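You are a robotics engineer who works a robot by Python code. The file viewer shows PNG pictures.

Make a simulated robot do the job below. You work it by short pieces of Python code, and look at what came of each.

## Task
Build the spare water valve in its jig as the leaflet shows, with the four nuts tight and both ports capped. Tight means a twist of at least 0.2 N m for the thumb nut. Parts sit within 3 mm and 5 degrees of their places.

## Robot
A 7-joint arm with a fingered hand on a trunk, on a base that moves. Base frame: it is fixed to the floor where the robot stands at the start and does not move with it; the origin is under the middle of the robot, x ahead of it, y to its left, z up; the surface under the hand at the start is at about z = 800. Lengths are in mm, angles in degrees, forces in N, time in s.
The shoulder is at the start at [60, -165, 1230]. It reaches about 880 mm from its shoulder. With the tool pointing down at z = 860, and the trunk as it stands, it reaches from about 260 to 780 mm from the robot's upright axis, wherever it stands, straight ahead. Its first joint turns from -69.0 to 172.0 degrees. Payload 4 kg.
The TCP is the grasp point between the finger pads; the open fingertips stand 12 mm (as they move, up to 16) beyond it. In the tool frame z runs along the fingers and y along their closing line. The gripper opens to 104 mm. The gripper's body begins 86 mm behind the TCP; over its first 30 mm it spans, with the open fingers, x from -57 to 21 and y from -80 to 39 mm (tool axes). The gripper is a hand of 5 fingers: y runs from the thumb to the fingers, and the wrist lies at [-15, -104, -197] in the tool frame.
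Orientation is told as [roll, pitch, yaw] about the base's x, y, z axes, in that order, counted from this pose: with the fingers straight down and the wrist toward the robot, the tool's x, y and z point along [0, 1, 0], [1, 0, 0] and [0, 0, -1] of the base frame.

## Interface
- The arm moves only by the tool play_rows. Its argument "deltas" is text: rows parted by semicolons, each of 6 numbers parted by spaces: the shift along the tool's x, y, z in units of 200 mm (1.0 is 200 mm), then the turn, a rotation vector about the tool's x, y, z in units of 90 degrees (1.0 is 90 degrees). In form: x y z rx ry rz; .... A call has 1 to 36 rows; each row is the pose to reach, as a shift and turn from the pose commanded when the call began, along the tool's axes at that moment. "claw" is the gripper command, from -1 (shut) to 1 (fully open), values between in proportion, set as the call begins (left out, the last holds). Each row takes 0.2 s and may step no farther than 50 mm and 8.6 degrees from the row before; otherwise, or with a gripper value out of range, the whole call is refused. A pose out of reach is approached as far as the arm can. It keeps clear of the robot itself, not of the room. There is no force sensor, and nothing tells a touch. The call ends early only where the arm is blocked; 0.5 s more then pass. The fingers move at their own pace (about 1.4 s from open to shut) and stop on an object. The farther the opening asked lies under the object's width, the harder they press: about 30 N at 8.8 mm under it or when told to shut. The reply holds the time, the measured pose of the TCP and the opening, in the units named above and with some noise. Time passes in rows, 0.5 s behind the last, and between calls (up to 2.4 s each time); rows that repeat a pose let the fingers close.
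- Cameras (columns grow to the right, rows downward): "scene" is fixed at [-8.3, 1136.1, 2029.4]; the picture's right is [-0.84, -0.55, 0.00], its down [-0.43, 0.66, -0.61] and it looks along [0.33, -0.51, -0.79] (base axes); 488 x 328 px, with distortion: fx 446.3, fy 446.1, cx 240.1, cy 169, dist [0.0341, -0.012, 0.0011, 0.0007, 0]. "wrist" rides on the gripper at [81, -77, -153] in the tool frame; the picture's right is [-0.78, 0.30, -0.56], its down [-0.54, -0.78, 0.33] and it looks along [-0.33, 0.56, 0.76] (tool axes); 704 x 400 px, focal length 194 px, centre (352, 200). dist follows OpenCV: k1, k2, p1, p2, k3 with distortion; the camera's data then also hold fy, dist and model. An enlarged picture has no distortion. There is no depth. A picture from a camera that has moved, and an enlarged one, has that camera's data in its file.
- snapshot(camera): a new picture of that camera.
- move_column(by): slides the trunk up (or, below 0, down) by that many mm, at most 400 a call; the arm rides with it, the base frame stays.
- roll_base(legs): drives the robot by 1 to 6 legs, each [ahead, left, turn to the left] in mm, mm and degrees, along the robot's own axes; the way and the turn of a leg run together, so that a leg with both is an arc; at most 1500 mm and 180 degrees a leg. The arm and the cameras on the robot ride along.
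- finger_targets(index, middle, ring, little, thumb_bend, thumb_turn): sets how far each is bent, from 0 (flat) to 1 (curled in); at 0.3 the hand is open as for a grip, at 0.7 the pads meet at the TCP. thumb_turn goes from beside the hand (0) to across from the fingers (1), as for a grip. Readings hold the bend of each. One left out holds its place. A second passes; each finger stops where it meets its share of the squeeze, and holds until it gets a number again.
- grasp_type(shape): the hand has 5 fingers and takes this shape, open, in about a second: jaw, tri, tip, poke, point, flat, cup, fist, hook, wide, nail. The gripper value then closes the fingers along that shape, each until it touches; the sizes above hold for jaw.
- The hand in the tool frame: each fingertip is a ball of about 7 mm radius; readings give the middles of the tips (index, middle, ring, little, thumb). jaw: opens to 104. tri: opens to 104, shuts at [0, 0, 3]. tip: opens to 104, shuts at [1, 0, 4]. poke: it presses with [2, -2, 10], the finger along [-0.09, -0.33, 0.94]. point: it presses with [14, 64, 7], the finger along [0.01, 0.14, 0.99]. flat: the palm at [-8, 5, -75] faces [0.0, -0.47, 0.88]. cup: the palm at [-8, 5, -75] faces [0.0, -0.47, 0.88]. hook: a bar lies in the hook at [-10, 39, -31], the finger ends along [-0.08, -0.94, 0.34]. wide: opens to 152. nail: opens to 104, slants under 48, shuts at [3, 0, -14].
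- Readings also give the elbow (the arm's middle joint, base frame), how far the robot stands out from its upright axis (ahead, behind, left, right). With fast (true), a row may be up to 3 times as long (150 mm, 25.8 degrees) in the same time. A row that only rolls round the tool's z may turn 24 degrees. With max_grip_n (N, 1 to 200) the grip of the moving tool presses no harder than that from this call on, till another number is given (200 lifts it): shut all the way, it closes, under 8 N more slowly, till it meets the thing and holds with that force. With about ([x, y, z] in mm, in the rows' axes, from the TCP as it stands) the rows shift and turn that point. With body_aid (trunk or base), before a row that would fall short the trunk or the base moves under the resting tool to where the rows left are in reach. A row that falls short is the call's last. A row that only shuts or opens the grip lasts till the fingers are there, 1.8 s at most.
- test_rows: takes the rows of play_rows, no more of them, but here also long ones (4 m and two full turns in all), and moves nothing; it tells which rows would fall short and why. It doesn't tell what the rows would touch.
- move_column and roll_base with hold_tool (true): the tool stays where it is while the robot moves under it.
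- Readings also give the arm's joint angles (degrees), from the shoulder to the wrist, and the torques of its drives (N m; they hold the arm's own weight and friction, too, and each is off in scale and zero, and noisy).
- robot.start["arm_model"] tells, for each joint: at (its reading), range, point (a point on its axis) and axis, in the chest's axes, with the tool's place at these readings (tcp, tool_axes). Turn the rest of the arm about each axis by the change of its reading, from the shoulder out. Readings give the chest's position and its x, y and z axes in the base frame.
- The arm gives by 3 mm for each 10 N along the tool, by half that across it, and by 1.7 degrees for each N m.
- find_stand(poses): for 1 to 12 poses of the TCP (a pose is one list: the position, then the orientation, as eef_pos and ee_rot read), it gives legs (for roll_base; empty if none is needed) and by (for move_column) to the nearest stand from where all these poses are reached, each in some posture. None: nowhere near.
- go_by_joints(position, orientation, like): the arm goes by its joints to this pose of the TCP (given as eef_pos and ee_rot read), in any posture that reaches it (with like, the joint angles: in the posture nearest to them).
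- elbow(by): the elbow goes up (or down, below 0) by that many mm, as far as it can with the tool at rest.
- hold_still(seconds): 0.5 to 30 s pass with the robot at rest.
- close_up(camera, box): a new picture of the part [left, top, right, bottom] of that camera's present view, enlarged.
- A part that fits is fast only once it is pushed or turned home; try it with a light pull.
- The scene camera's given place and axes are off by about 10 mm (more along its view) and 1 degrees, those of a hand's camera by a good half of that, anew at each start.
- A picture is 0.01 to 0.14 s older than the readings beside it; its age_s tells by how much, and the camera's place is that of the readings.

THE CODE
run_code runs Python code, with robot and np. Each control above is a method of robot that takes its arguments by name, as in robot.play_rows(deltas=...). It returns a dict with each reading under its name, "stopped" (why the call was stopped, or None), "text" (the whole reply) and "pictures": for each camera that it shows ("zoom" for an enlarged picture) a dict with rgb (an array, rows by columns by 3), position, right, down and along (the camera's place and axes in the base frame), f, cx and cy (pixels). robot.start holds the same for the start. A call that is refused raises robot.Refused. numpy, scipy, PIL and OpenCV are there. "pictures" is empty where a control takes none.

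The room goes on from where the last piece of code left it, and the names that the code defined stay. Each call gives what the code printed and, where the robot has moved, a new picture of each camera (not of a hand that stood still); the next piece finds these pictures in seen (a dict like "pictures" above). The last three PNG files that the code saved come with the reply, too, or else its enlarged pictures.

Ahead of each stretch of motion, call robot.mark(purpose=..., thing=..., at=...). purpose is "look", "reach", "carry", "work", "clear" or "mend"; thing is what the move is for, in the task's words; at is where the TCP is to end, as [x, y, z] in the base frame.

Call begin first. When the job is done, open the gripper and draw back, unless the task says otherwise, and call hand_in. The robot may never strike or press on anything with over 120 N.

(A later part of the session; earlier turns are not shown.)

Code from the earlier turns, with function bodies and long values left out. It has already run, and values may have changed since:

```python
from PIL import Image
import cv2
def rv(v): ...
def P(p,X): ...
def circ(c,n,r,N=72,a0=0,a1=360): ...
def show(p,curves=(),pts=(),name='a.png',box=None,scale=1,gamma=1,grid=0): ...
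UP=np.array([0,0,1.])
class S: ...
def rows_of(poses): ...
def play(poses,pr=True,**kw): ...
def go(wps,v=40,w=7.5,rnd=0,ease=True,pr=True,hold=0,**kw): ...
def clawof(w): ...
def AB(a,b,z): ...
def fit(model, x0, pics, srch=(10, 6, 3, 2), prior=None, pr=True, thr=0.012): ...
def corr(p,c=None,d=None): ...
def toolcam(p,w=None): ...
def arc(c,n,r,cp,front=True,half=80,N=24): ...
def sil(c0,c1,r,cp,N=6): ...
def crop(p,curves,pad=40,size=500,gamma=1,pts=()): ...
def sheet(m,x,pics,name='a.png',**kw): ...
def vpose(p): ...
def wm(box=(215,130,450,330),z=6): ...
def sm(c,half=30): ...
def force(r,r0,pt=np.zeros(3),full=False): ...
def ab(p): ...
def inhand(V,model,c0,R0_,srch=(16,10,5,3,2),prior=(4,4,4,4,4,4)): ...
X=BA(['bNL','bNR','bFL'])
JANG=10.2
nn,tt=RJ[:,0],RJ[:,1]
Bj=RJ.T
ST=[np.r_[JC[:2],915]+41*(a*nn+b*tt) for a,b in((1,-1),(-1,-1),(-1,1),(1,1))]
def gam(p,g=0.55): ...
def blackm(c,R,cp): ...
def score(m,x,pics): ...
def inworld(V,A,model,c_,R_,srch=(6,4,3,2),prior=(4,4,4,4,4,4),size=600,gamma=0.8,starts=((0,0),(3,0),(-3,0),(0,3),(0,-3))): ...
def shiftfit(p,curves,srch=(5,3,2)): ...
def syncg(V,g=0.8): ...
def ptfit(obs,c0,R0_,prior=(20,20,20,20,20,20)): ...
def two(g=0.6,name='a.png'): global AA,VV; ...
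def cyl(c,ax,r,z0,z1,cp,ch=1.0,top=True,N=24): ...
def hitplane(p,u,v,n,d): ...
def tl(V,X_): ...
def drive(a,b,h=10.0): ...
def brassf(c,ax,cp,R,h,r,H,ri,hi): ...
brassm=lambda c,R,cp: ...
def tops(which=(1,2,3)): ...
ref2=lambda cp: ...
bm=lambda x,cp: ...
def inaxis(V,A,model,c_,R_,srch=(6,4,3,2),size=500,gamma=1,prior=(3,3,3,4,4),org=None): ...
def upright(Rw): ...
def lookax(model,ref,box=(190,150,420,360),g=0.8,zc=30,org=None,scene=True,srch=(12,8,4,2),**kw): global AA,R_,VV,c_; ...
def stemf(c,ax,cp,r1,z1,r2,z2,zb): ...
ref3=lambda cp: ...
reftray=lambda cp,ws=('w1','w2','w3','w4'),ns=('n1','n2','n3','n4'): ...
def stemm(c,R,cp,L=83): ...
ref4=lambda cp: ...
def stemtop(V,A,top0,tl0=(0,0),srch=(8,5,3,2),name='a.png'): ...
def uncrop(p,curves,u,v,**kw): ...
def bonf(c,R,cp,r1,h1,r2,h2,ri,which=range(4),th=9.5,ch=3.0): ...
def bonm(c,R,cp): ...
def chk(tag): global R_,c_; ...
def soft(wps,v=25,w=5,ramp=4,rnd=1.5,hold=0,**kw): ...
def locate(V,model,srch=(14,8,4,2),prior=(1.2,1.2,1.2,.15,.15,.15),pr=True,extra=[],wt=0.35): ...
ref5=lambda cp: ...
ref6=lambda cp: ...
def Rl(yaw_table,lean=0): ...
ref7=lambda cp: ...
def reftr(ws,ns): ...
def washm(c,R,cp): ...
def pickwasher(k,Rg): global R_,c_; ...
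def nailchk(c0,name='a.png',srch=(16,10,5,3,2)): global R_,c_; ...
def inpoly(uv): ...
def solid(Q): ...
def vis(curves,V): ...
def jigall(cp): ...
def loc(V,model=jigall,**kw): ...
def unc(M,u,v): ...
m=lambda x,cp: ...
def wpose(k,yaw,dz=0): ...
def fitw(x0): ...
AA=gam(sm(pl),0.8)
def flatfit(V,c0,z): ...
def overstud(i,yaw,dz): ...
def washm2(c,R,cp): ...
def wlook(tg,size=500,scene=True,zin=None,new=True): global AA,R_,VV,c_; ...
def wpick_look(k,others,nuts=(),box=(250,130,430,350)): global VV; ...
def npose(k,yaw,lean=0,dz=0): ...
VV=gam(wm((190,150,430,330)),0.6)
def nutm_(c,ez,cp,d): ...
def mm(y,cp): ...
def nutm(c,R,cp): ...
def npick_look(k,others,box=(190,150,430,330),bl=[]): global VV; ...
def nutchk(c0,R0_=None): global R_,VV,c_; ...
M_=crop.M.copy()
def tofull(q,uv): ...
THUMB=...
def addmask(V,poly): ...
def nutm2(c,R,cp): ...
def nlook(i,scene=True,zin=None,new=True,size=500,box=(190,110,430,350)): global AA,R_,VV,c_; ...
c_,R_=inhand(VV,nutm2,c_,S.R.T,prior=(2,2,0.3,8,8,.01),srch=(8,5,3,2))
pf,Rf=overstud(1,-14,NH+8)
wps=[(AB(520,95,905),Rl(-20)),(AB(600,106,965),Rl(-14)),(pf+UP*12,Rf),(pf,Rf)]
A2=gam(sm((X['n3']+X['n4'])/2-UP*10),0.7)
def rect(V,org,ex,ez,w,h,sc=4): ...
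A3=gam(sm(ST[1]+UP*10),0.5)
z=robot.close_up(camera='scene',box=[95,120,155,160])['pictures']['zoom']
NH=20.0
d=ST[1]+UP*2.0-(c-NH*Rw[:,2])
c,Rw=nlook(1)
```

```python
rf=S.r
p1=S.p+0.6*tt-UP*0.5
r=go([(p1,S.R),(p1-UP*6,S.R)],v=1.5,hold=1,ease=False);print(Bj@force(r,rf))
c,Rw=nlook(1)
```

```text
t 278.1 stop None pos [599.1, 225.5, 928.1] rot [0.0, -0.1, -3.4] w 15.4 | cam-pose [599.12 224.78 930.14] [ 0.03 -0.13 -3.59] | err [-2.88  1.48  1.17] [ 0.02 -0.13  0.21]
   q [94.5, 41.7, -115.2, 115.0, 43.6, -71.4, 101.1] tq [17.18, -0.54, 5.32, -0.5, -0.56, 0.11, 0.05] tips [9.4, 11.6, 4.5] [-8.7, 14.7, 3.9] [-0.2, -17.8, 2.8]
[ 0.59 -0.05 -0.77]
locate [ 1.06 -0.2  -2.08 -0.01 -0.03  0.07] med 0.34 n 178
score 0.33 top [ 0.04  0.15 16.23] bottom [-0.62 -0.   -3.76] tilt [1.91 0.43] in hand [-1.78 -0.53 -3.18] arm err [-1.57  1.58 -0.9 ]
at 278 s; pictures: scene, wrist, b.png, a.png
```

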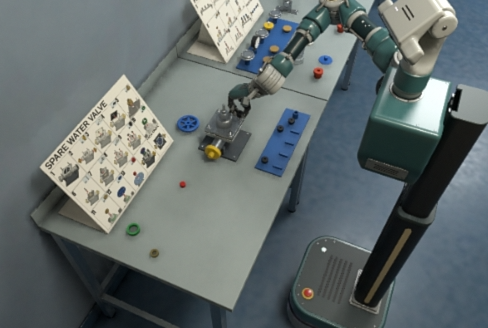

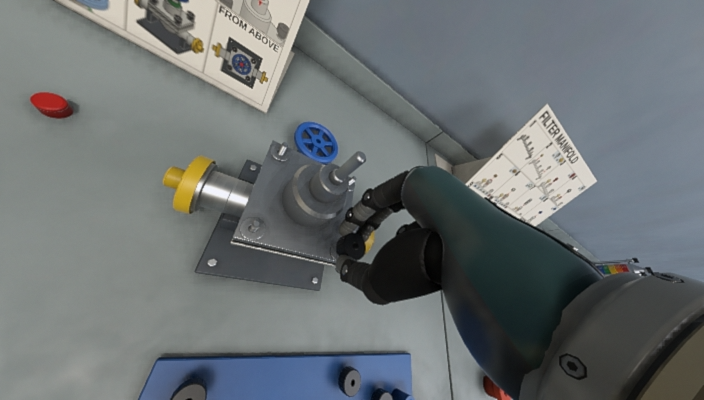

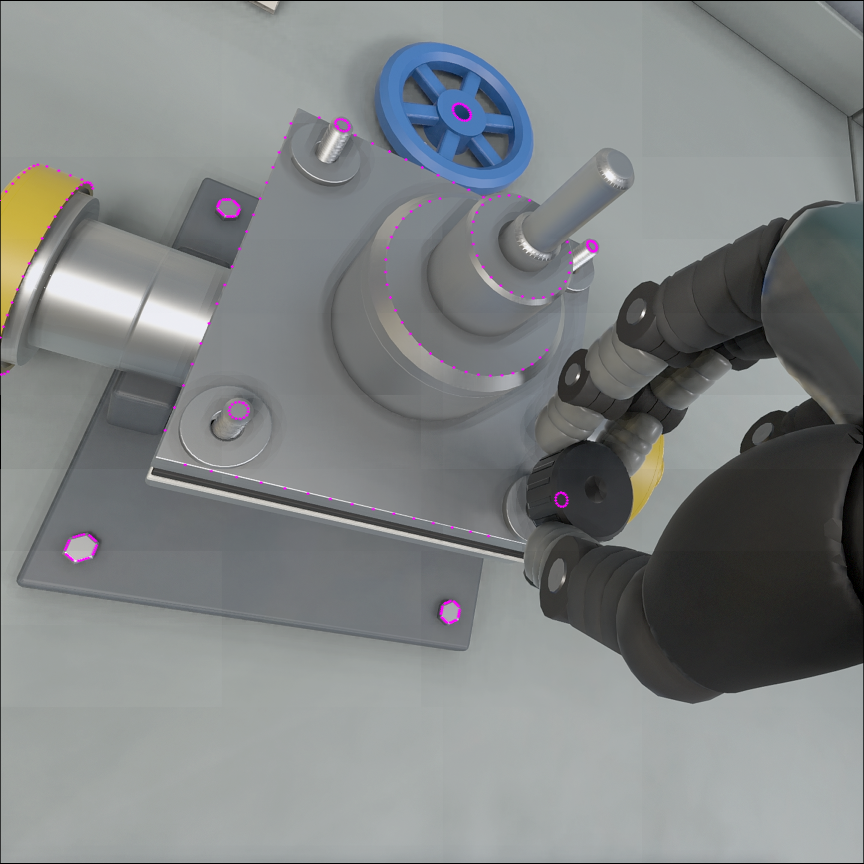

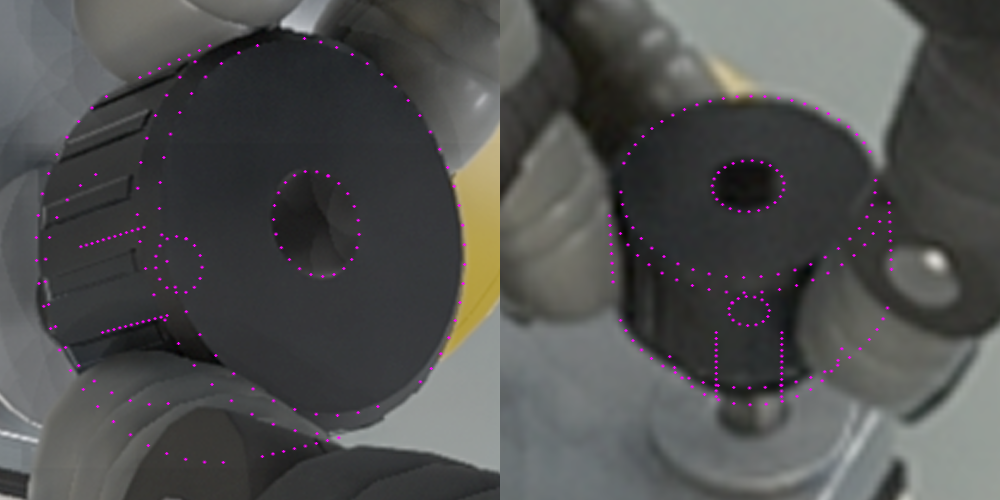

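```python
r=go([(S.p-UP*4.5,S.R)],v=1.5,hold=1,ease=False);print(Bj@force(r,rf))
c,Rw=nlook(1)
```

```text
t 279.2 stop None pos [599.6, 223.6, 922.8] rot [-0.1, -0.1, -3.4] w 14.7 | cam-pose [600.34 223.57 923.03] [ 0.13 -0.09 -3.59] | err [-1.66  0.28 -1.43] [ 0.13 -0.1   0.21]
   q [96.4, 41.2, -117.2, 115.1, 44.4, -70.5, 102.0] tq [17.81, -0.93, 5.57, -1.24, -0.73, 0.12, 0.03] tips [9.4, 11.6, 4.5] [-8.7, 14.7, 3.9] [1.4, -18.2, 3.4]
[ 1.91 -0.1  -0.97]
locate [-0.16  0.55 -0.71 -0.05 -0.04  0.08] med 0.33 n 167
score 0.34 top [-0.03 -0.18 10.49] bottom [ 0.   -0.33 -9.51] tilt [-0.1   0.45] in hand [-1.65 -0.57 -3.18] arm err [-1.64  1.13 -2.14]
at 279 s; pictures: scene, wrist, b.png, a.png
```

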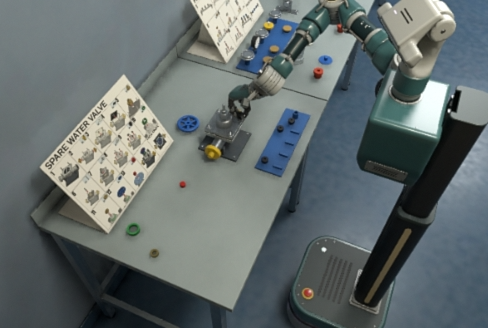

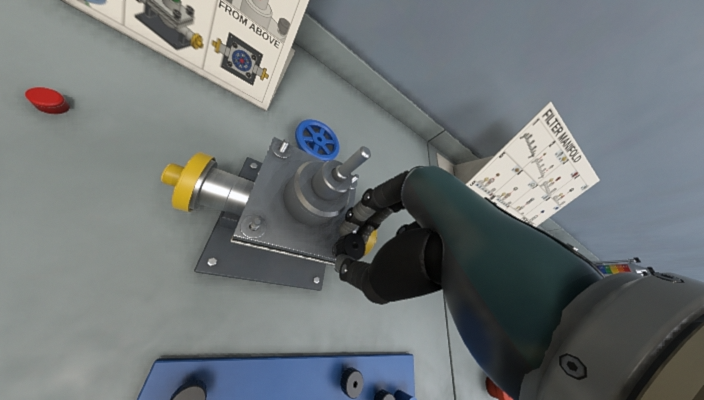

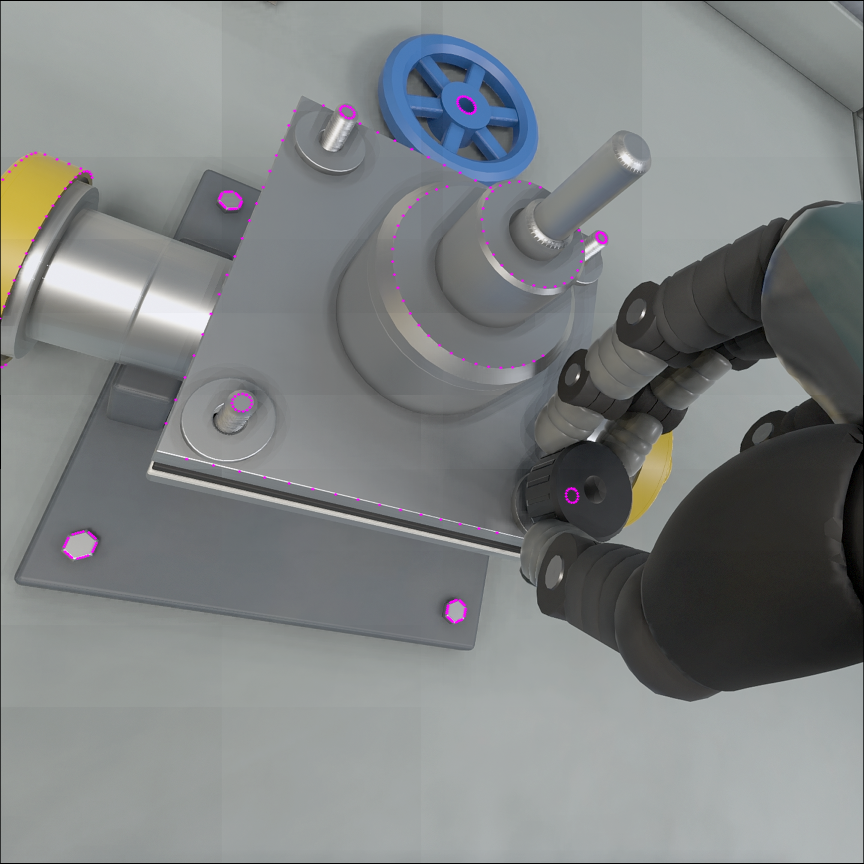

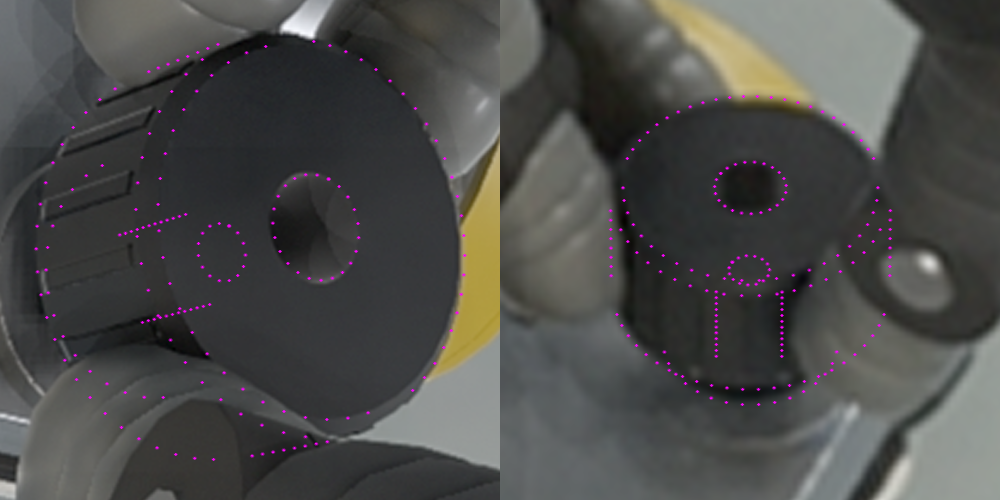

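```python
r=go([(S.p-UP*3.6,S.R)],v=1.2,hold=1,ease=False);print(Bj@force(r,rf))
c,Rw=nlook(1)
```

```text
t 280.1 stop None pos [599.7, 224.0, 922.6] rot [-0.1, -0.4, -3.3] w 14.8 | cam-pose [600.08 225.   922.92] [ 0.16 -0.11 -3.47] | err [-1.92  1.7   2.06] [ 0.16 -0.12  0.33]
   q [96.1, 41.1, -117.1, 114.7, 44.2, -70.2, 101.9] tq [16.0, -0.43, 4.49, -1.53, -0.49, 0.21, 0.03] tips [9.5, 11.3, 3.9] [-9.5, 14.8, 3.2] [1.4, -18.2, 3.4]
[ 2.91  0.06 -5.01]
locate [ 0.53 -0.6  -1.23 -0.04 -0.1   0.05] med 0.31 n 160
score 0.32 top [ 0.27 -0.27 10.15] bottom [-0.89 -0.95 -9.8 ] tilt [3.32 1.94] in hand [-1.96 -0.65 -3.46] arm err [-1.18  1.32  0.83]
at 280 s; pictures: scene, wrist, b.png, a.png
```

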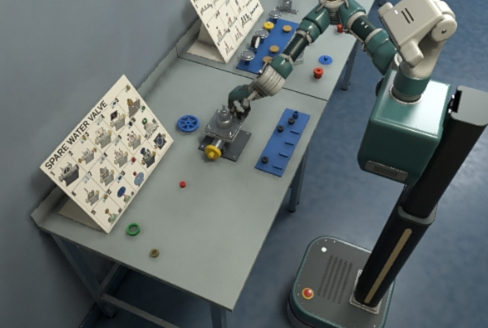

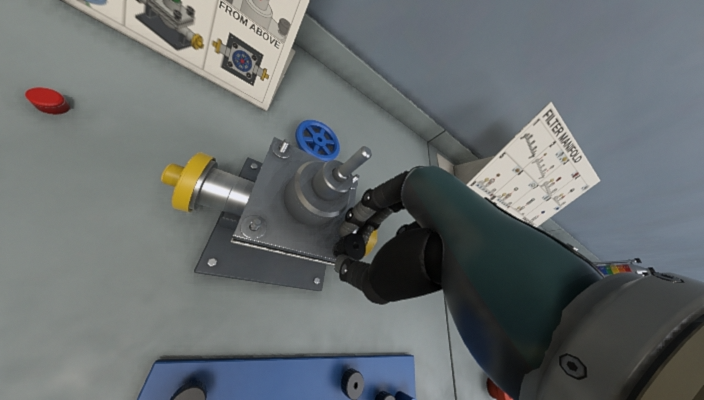

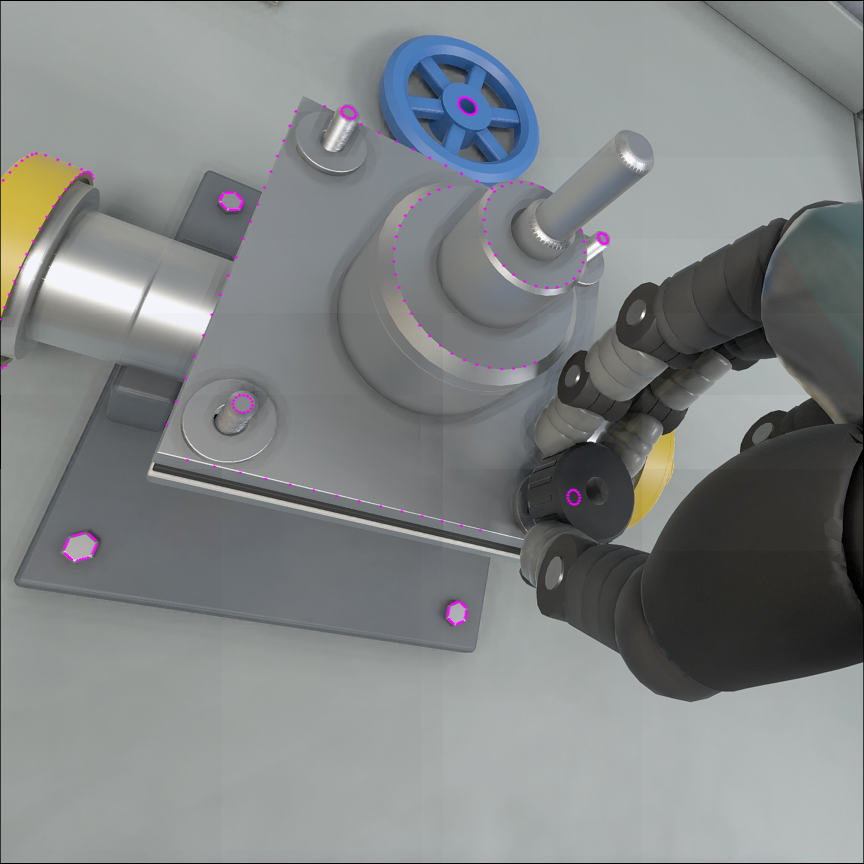

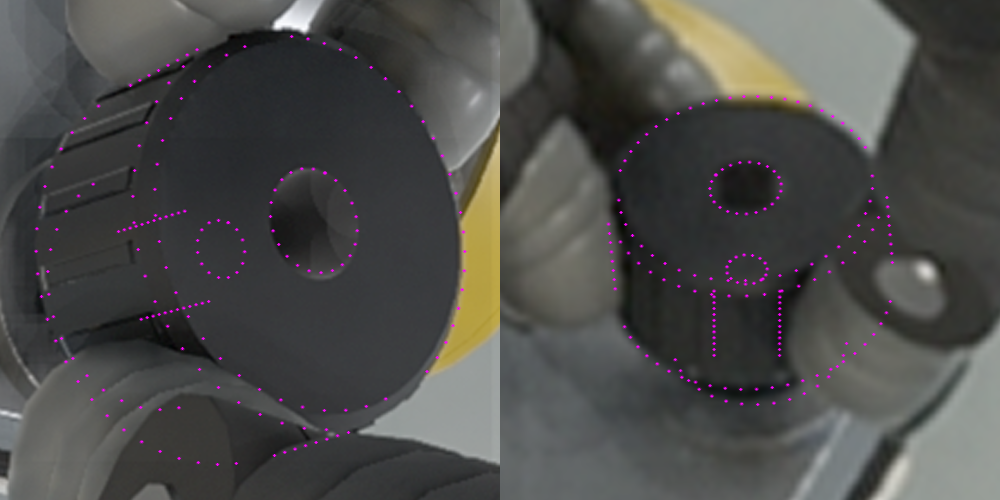

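```python
def ntop(i,z0,V=None,A=None,free=0.25):
    out=[];ims=[]
    for nm,pic in(('wrist',V),('scene',A)):
        if pic is None: continue
        m=lambda y,cp:nutm2(np.r_[ST[i][:2]+y[1:3],ST[i][2]+y[0]],np.eye(3),cp)[:4]
        y=fit(m,[z0,0,0],[pic],srch=(8,5,3,2),prior=(5,free*.1,free*.1),pr=False,thr=0.008);out.append((nm,round(y[0],2),round(fit.med,2),fit.n));ims.append(crop(pic,m(y,corr(pic)['position']),size=500,pad=35))
    Image.fromarray(np.hstack(ims)).save('a.png');print('nut top',out);return out
ntop(1,10.3,VV,AA)
axis0=S.p+S.R@c_;print('commanded nut',Bj@(axis0-ST[1]))
def tpose(ax,yaw,lean=0,cc=None): R=Rl(yaw,lean);return (ax-R@(c_ if cc is None else cc),R)
ys=np.linspace(-14,-90,10)[1:]
ps=[tpose(axis0+UP*(0.6-0.1*k)+(0.6*nn-0.6*tt)*min(1,k/4),y_) for k,y_ in enumerate(ys)]
t_=robot.test_rows(deltas=rows_of(ps))['text'].split('fingertips')[0];print(t_)
if t_.startswith('every'):
    robot.mark(purpose='work',thing='thumb nut',at=[float(v) for v in ps[-1][0]])
    r=play(ps+[ps[-1]]);print(force(r,rf,full=True))
    VV=gam(wm((190,110,430,350)),0.65);AA=gam(sm(ST[1]+UP*8),0.65);cv=loc(VV);addmask(VV,THUMB);show(VV,cv,name='b.png',scale=0.6)
    ntop(1,10,VV,AA);ph,Rh=vpose(VV);print('arm err',Bj@(ph-S.p),'stud in tool',Rh.T@(ST[1]+UP*10-ph))
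```

```text
nut top [('wrist', np.float64(10.69), np.float64(0.49), 46), ('scene', np.float64(10.65), np.float64(0.23), 61)]
commanded nut [ 1.45 -1.58  9.33]
every row is in reach

t 282.3 stop None pos [602.0, 221.3, 921.7] rot [-0.1, -0.3, -79.3] w 15.2 | cam-pose [602.38 221.34 921.4 ] [ -0.01  -0.29 -79.39] | err [-1.57  0.73  0.74] [-0.29 -0.04  0.41]
   q [89.0, 22.7, -107.4, 89.3, 74.3, -106.6, 156.1] tq [18.56, 0.16, 4.15, -1.41, -0.29, -0.24, 0.11] tips [8.0, 10.4, 3.4] [-9.5, 14.8, 3.2] [0.4, -17.8, 2.4]
(array([ 0.77, -3.29, -0.94]), array([ 0.24,  0.26, -0.25]))
locate [-0.01  0.98 -0.17  0.04  0.01  0.07] med 0.26 n 134
nut top [('wrist', np.float64(10.38), np.float64(0.23), 64), ('scene', np.float64(10.55), np.float64(0.34), 65)]
arm err [-1.25  1.96  0.57] stud in tool [-2.75 -0.88 -3.77]
at 282 s; pictures: scene, wrist, b.png, a.png
```

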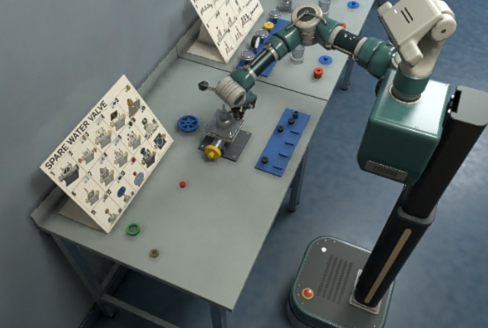

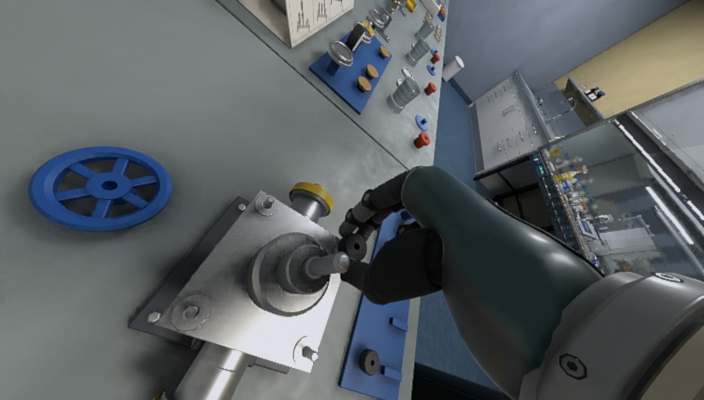

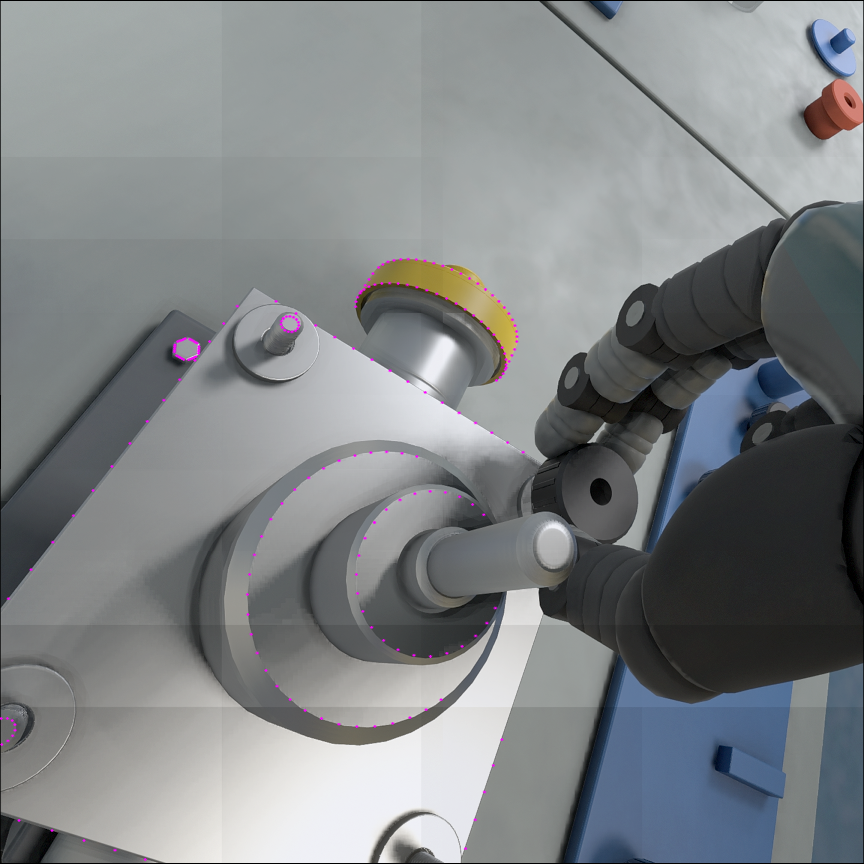

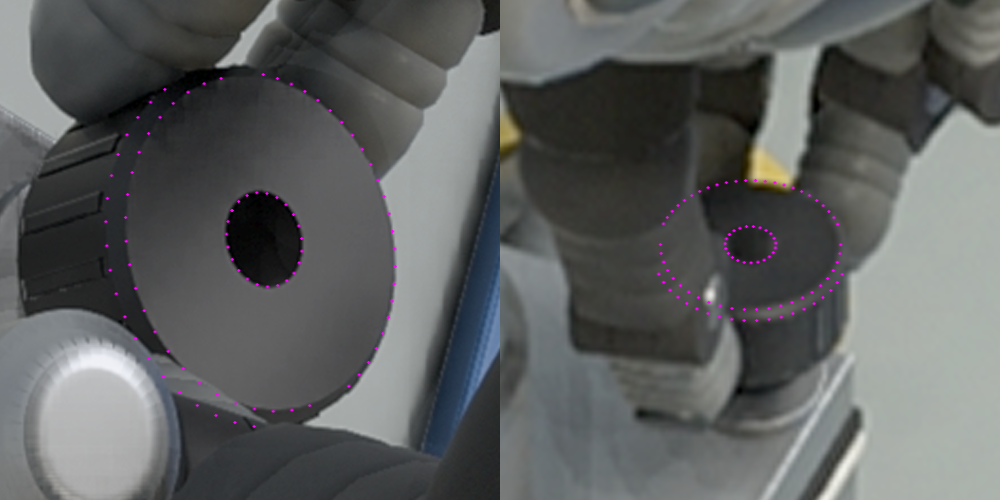

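```python
def nutlook(i,z0,scene=True,box=(190,110,430,350),mask=True):
    global VV,AA
    VV=gam(wm(box),0.65);AA=gam(sm(ST[i]+UP*8),0.65) if scene else None;cv=loc(VV,pr=False);show(VV,cv,name='b.png',scale=0.6)
    if mask: addmask(VV,THUMB)
    o=ntop(i,z0,VV,AA);ph,Rh=vpose(VV);print('arm err',Bj@(ph-S.p),'nut in tool',Rh.T@(ST[i]+UP*o[0][1]-ph));return o
ctr=np.r_[ST[1][:2]+(1.2*nn-1.5*tt)[:2],922.0]
p0=S.p.copy()
ps=[(p0,S.R)]+[(p0+(ctr-p0)*min(1,u*1.6),Rl(-90+74*u)) for u in (0.12,0.36,0.62,0.86,1.0)]
r=play(ps,claw=clawof(35),fast=True)
o=nutlook(1,10.4,mask=False)
```

```text
t 284.8 stop None pos [599.5, 221.8, 921.2] rot [-0.1, 0.0, -5.3] w 36.5 | cam-pose [601.87 221.95 920.95] [-0.05 -0.06 -5.4 ] | err [ 0.91  0.53 -1.05] [-0.06 -0.05  0.4 ]
   q [99.1, 39.6, -120.6, 114.8, 45.9, -69.8, 105.3] tq [17.06, -1.64, 5.37, -0.83, -0.44, -0.03, 0.07] tips [9.0, 23.6, 3.2] [-8.8, 24.2, 3.9] [0.5, -25.9, 2.8]
nut top [('wrist', np.float64(10.19), np.float64(0.32), 57), ('scene', np.float64(10.34), np.float64(0.27), 61)]
arm err [-0.23  0.48 -1.02] nut in tool [ 0.72 -1.2  -4.22]
at 285 s; pictures: scene, wrist, b.png, a.png
```

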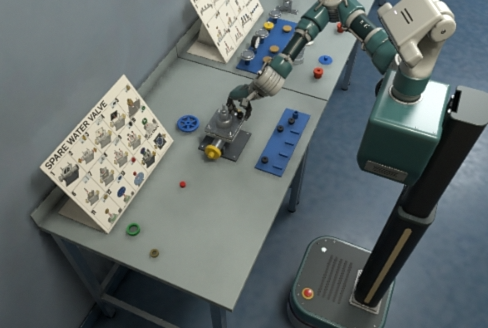

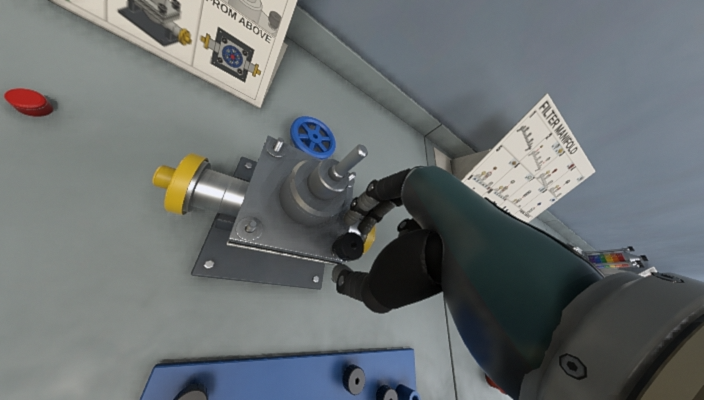

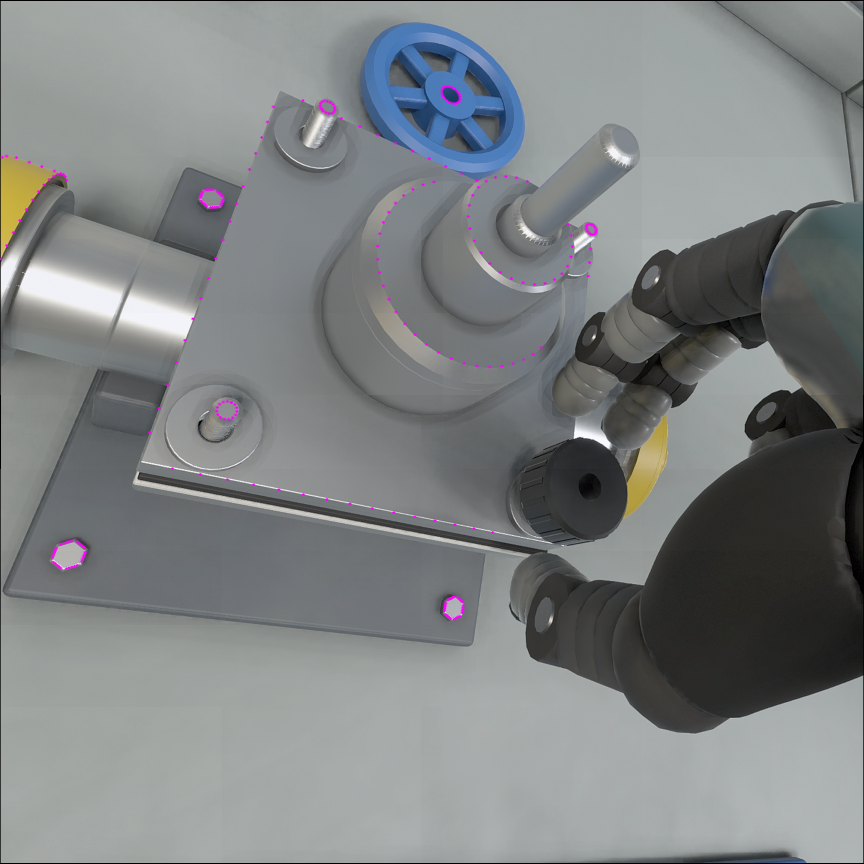

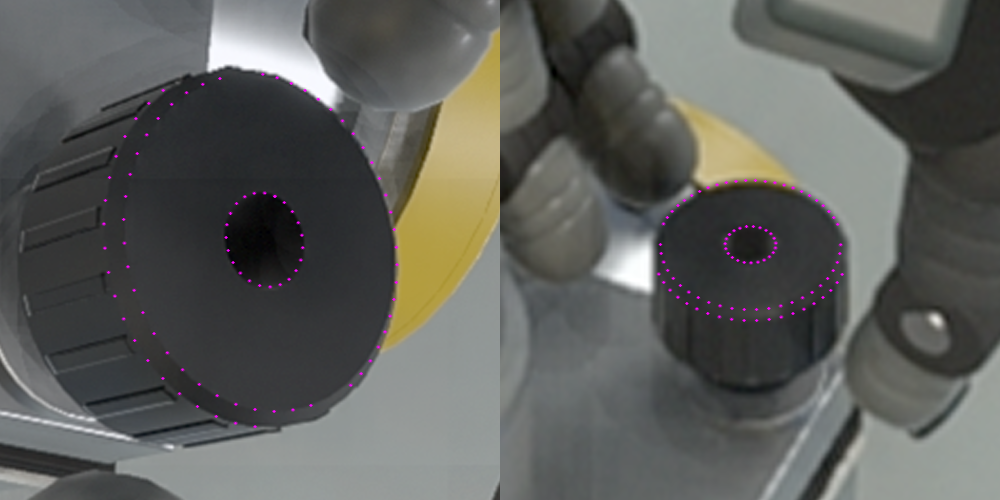

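```python
def stroke(ctr,y0,y1,lean=0,cc=np.zeros(3),g=15,pr=False,us=(0.16,0.45,0.76,1.0),nh=2,**kw):
    ps=[tpose(ctr,y0,lean,cc)]*nh+[tpose(ctr,y0+(y1-y0)*u,lean,cc) for u in us]
    return play(ps,pr=pr,claw=-1,max_grip_n=g,**kw)
def back(ctr,y0,y1,lean=0,cc=np.zeros(3),pr=False,us=(0.16,0.45,0.76,1.0),w=35,**kw):
    ps=[tpose(ctr,y1,lean,cc)]+[tpose(ctr,y1+(y0-y1)*u,lean,cc) for u in us]
    return play(ps,pr=pr,claw=clawof(w),**kw)
def brief(r): print(r['time_s'],r['stopped'],'yaw',round(r['ee_rot'][2]-JANG,1),'pos',(Bj@(np.array(r['eef_pos'])-S.p)).round(1),'w',r['gripper_width'],'tq',r['joint torques'],r['fingertips'][0],r['fingertips'][1],r['fingertips'][4])
ctr=S.p+S.R@np.array([0.9,-0.5,0]);ctr[2]=922.3
for k in range(2):
    r=stroke(ctr,-16,-90);brief(r)
    if r['stopped']: break
    ctr=ctr-UP*0.3
    r=back(ctr,-16,-90);brief(r)
    o=nutlook(1,10.0-0.3*k,mask=False)
```

```text
286.5 None yaw -89.7 pos [ 0.2  0.5 -0.6] w 16.2 tq [18.37, -1.51, 4.89, 0.46, 0.66, -0.87, -0.09] [9.7, 12.2, 4.0] [-9.1, 14.9, 3.9] [1.0, -17.3, 2.9]
288.8 None yaw -15.3 pos [-1.   2.  -0.2] w 35.6 tq [17.26, -0.94, 5.28, -0.98, -0.5, 0.06, 0.07] [8.5, 25.3, 3.8] [-9.2, 25.1, 4.3] [0.4, -25.7, 2.8]
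nut top [('wrist', np.float64(10.2), np.float64(0.29), 65), ('scene', np.float64(10.35), np.float64(0.36), 61)]
arm err [-0.69  2.41 -0.63] nut in tool [-1.96  0.24 -3.81]
291.5 None yaw -90.0 pos [-1.5  0.6  0.3] w 16.7 tq [19.49, -1.62, 4.96, -0.16, 0.18, -0.53, -0.06] [8.3, 14.1, 4.0] [-8.8, 15.0, 3.6] [1.1, -16.8, 2.7]
293.8 None yaw -15.5 pos [-1.8  0.7 -0.5] w 35.7 tq [17.05, -1.41, 5.11, -0.73, -0.49, 0.1, 0.05] [8.0, 25.0, 3.7] [-8.9, 25.1, 4.3] [1.1, -25.8, 2.3]
nut top [('wrist', np.float64(9.98), np.float64(0.36), 58), ('scene', np.float64(10.06), np.float64(0.33), 63)]
arm err [-1.25  0.01 -0.01] nut in tool [ 0.53  0.15 -3.29]
at 294 s; pictures: scene, wrist, b.png, a.png
```

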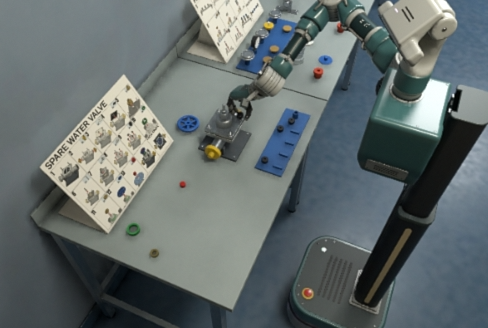

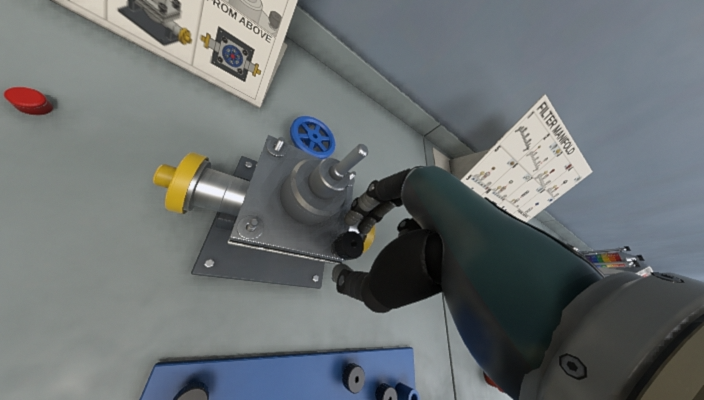

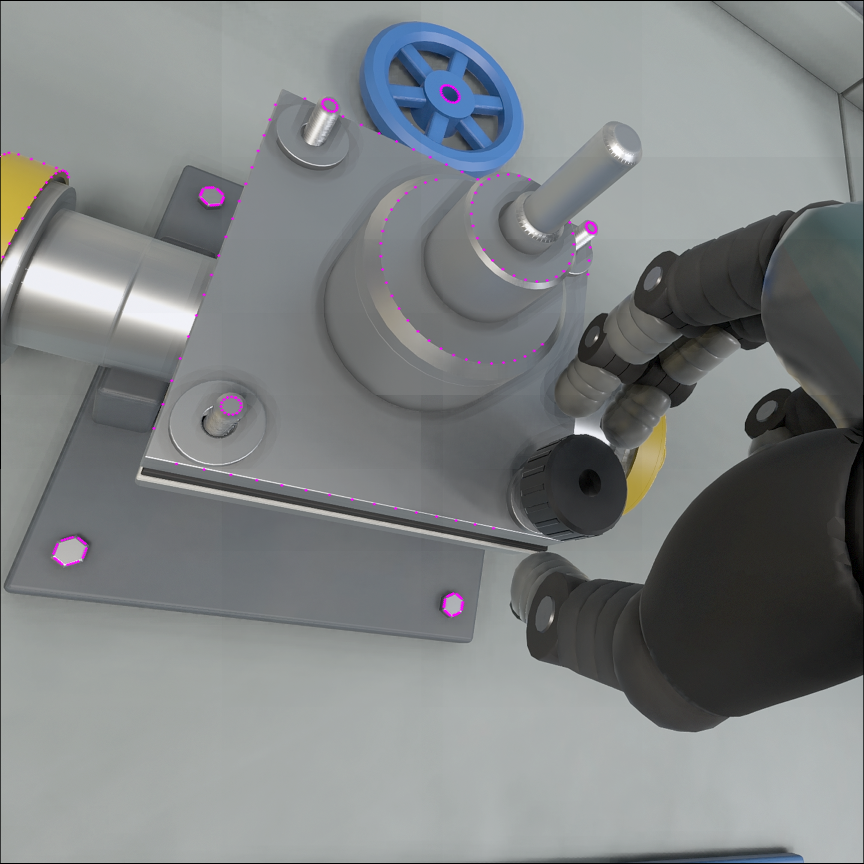

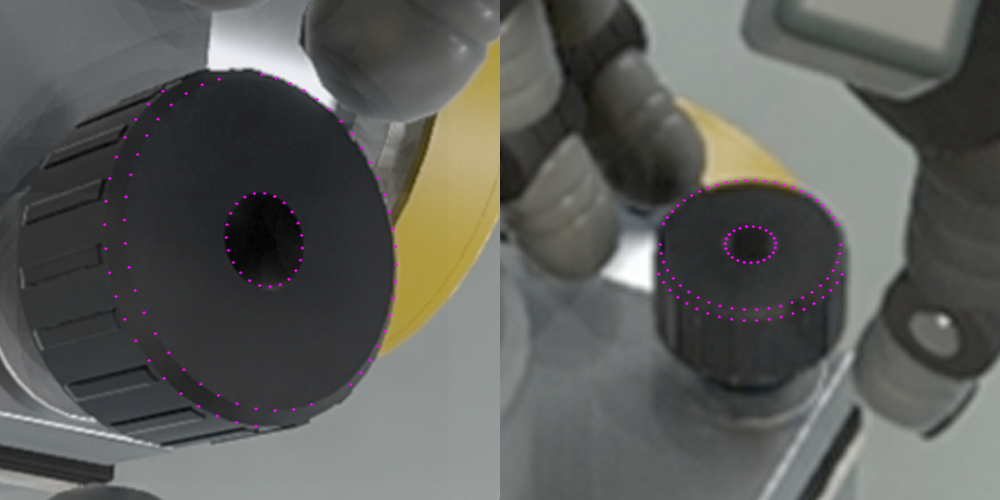

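```python
def pinpose(ball,R,MB): return (np.array(ball)-R@MB,R)
def crank_rows(cen,ztop,R,MB,a0,turns,press=3.5,rad=8.2,n=10,sink=1.0,ramp=2):
    N=int(round(turns*n));ps=[]
    for k in range(1,N+1):
        a=np.radians(a0-360*k/n);dz=1.5-(1.5+press)*min(1,k/ramp) if ramp else -press
        ps.append(pinpose(np.r_[cen[:2]+rad*np.array([np.cos(a),np.sin(a)]),ztop+7+dz-sink*k/n],R,MB))
    return ps,a0-360*N/n
MB=np.array([-9.0,25.0,4.2]);Rk=Rl(-18,-15)
cen=ST[1]+1.0*nn-0.9*tt;zt=925.05
ey=S.R[:,1];a0=np.degrees(np.arctan2(ey[1],ey[0]))+20
b0=np.r_[cen[:2]+8.2*np.array([np.cos(np.radians(a0)),np.sin(np.radians(a0))]),zt+7+2.5]
pre=[(S.p+UP*7,S.R),(S.p+UP*17,Rl(-16.5,-3)),pinpose(b0+UP*3+ey*7,Rl(-17.5,-10),MB),pinpose(b0,Rk,MB)]
cr,a1=crank_rows(cen,zt,Rk,MB,a0,1.6)
t_=robot.test_rows(deltas=rows_of(pre+cr))['text'].split('fingertips')[0];print(t_)
rf=S.r
if t_.startswith('every'):
    robot.mark(purpose='work',thing='thumb nut',at=[float(v) for v in cr[-1][0]])
    r=play(pre+cr);brief(r);print(Bj@force(r,rf))
    o=nutlook(1,9.0,mask=False)
```

```text
every row is in reach

t 298.2 stop None pos [570.7, 233.7, 937.7] rot [14.7, -1.1, -7.9] w 38.1 | cam-pose [571.   233.93 937.95] [14.9  -0.98 -8.08] | err [ 1.7  -2.03  4.62] [-0.24 -0.95 -0.28]
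   q [96.2, 47.8, -117.6, 124.2, 36.1, -65.6, 117.6] tq [10.15, -4.45, 2.7, 2.63, 0.63, 1.6, 0.04] tips [8.0, 25.0, 3.7] [-10.1, 27.8, 3.9] [1.1, -25.8, 2.3]
298.2 None yaw -18.1 pos [ 1.  -2.5  4.4] w 38.1 tq [10.15, -4.45, 2.7, 2.63, 0.63, 1.6, 0.04] [8.0, 25.0, 3.7] [-10.1, 27.8, 3.9] [1.1, -25.8, 2.3]
[-2.45  7.23 -9.11]
nut top [('wrist', np.float64(8.3), np.float64(0.56), 28), ('scene', np.float64(10.34), np.float64(0.38), 35)]
arm err [ 1.57 -1.63  4.18] nut in tool [-11.36  29.53  12.19]
at 298 s; pictures: scene, wrist, b.png, a.png
```

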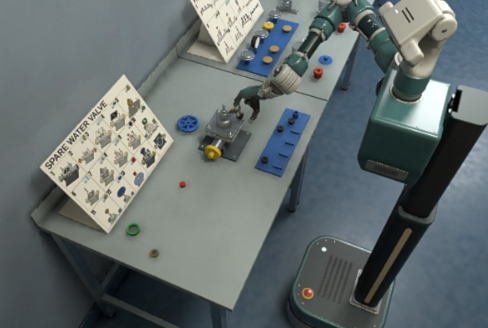

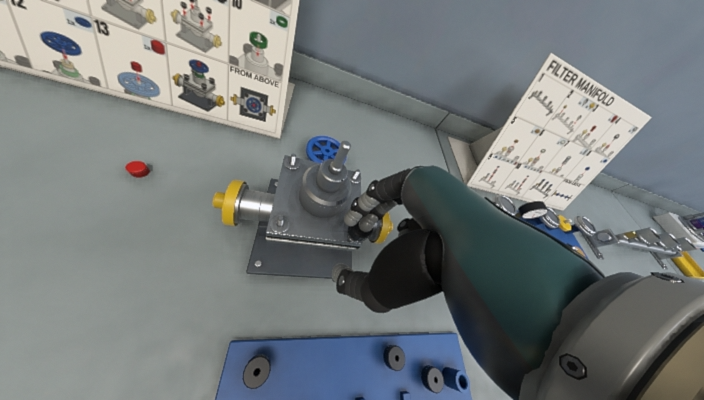

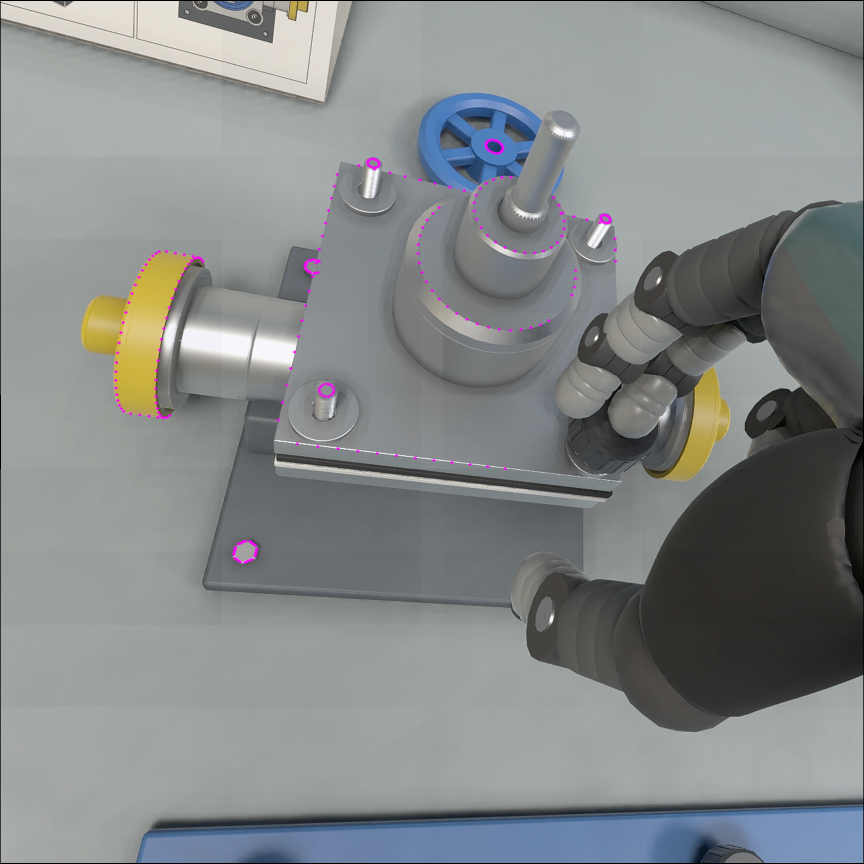

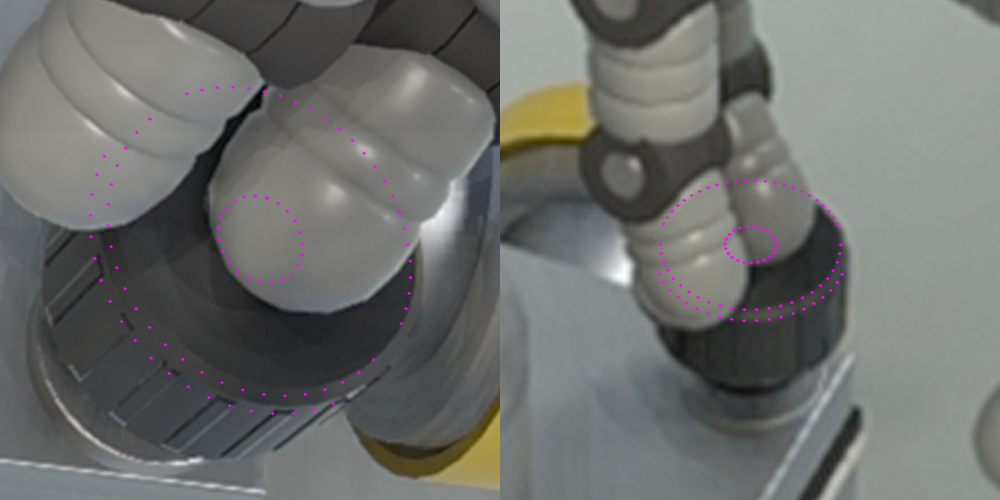

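```python
robot.mark(purpose='mend',thing='thumb nut',at=[float(v) for v in ctr])
wps=[(S.p+UP*11+3*nn-3*tt,Rk),(ctr+UP*19,Rl(-16,-2)),(ctr+UP*10,Rl(-16)),(ctr,Rl(-16))]
r=go(wps,v=12,w=7,rnd=0.4);brief(r);rfA=r
o=nutlook(1,10.0,mask=False)
```

```text
t 300.1 stop None pos [598.3, 221.8, 919.1] rot [-0.2, -0.1, -5.5] w 36.1 | cam-pose [599.23 223.15 919.2 ] [-0.11  0.11 -5.65] | err [-1.32  0.78 -2.5 ] [-0.1   0.12  0.15]
   q [98.2, 39.5, -120.4, 114.6, 45.1, -70.1, 105.8] tq [18.3, -1.09, 5.21, -1.03, -0.45, 0.1, 0.01] tips [8.0, 25.0, 3.7] [-8.9, 24.1, 3.9] [1.1, -25.8, 2.3]
300.1 None yaw -15.7 pos [-2.3 -0.2 -2.6] w 36.1 tq [18.3, -1.09, 5.21, -1.03, -0.45, 0.1, 0.01] [8.0, 25.0, 3.7] [-8.9, 24.1, 3.9] [1.1, -25.8, 2.3]
nut top [('wrist', np.float64(9.9), np.float64(0.53), 65), ('scene', np.float64(10.04), np.float64(0.34), 60)]
arm err [-0.89  0.53 -2.05] nut in tool [-0.06 -0.07 -5.25]
at 300 s; pictures: scene, wrist, b.png, a.png
```

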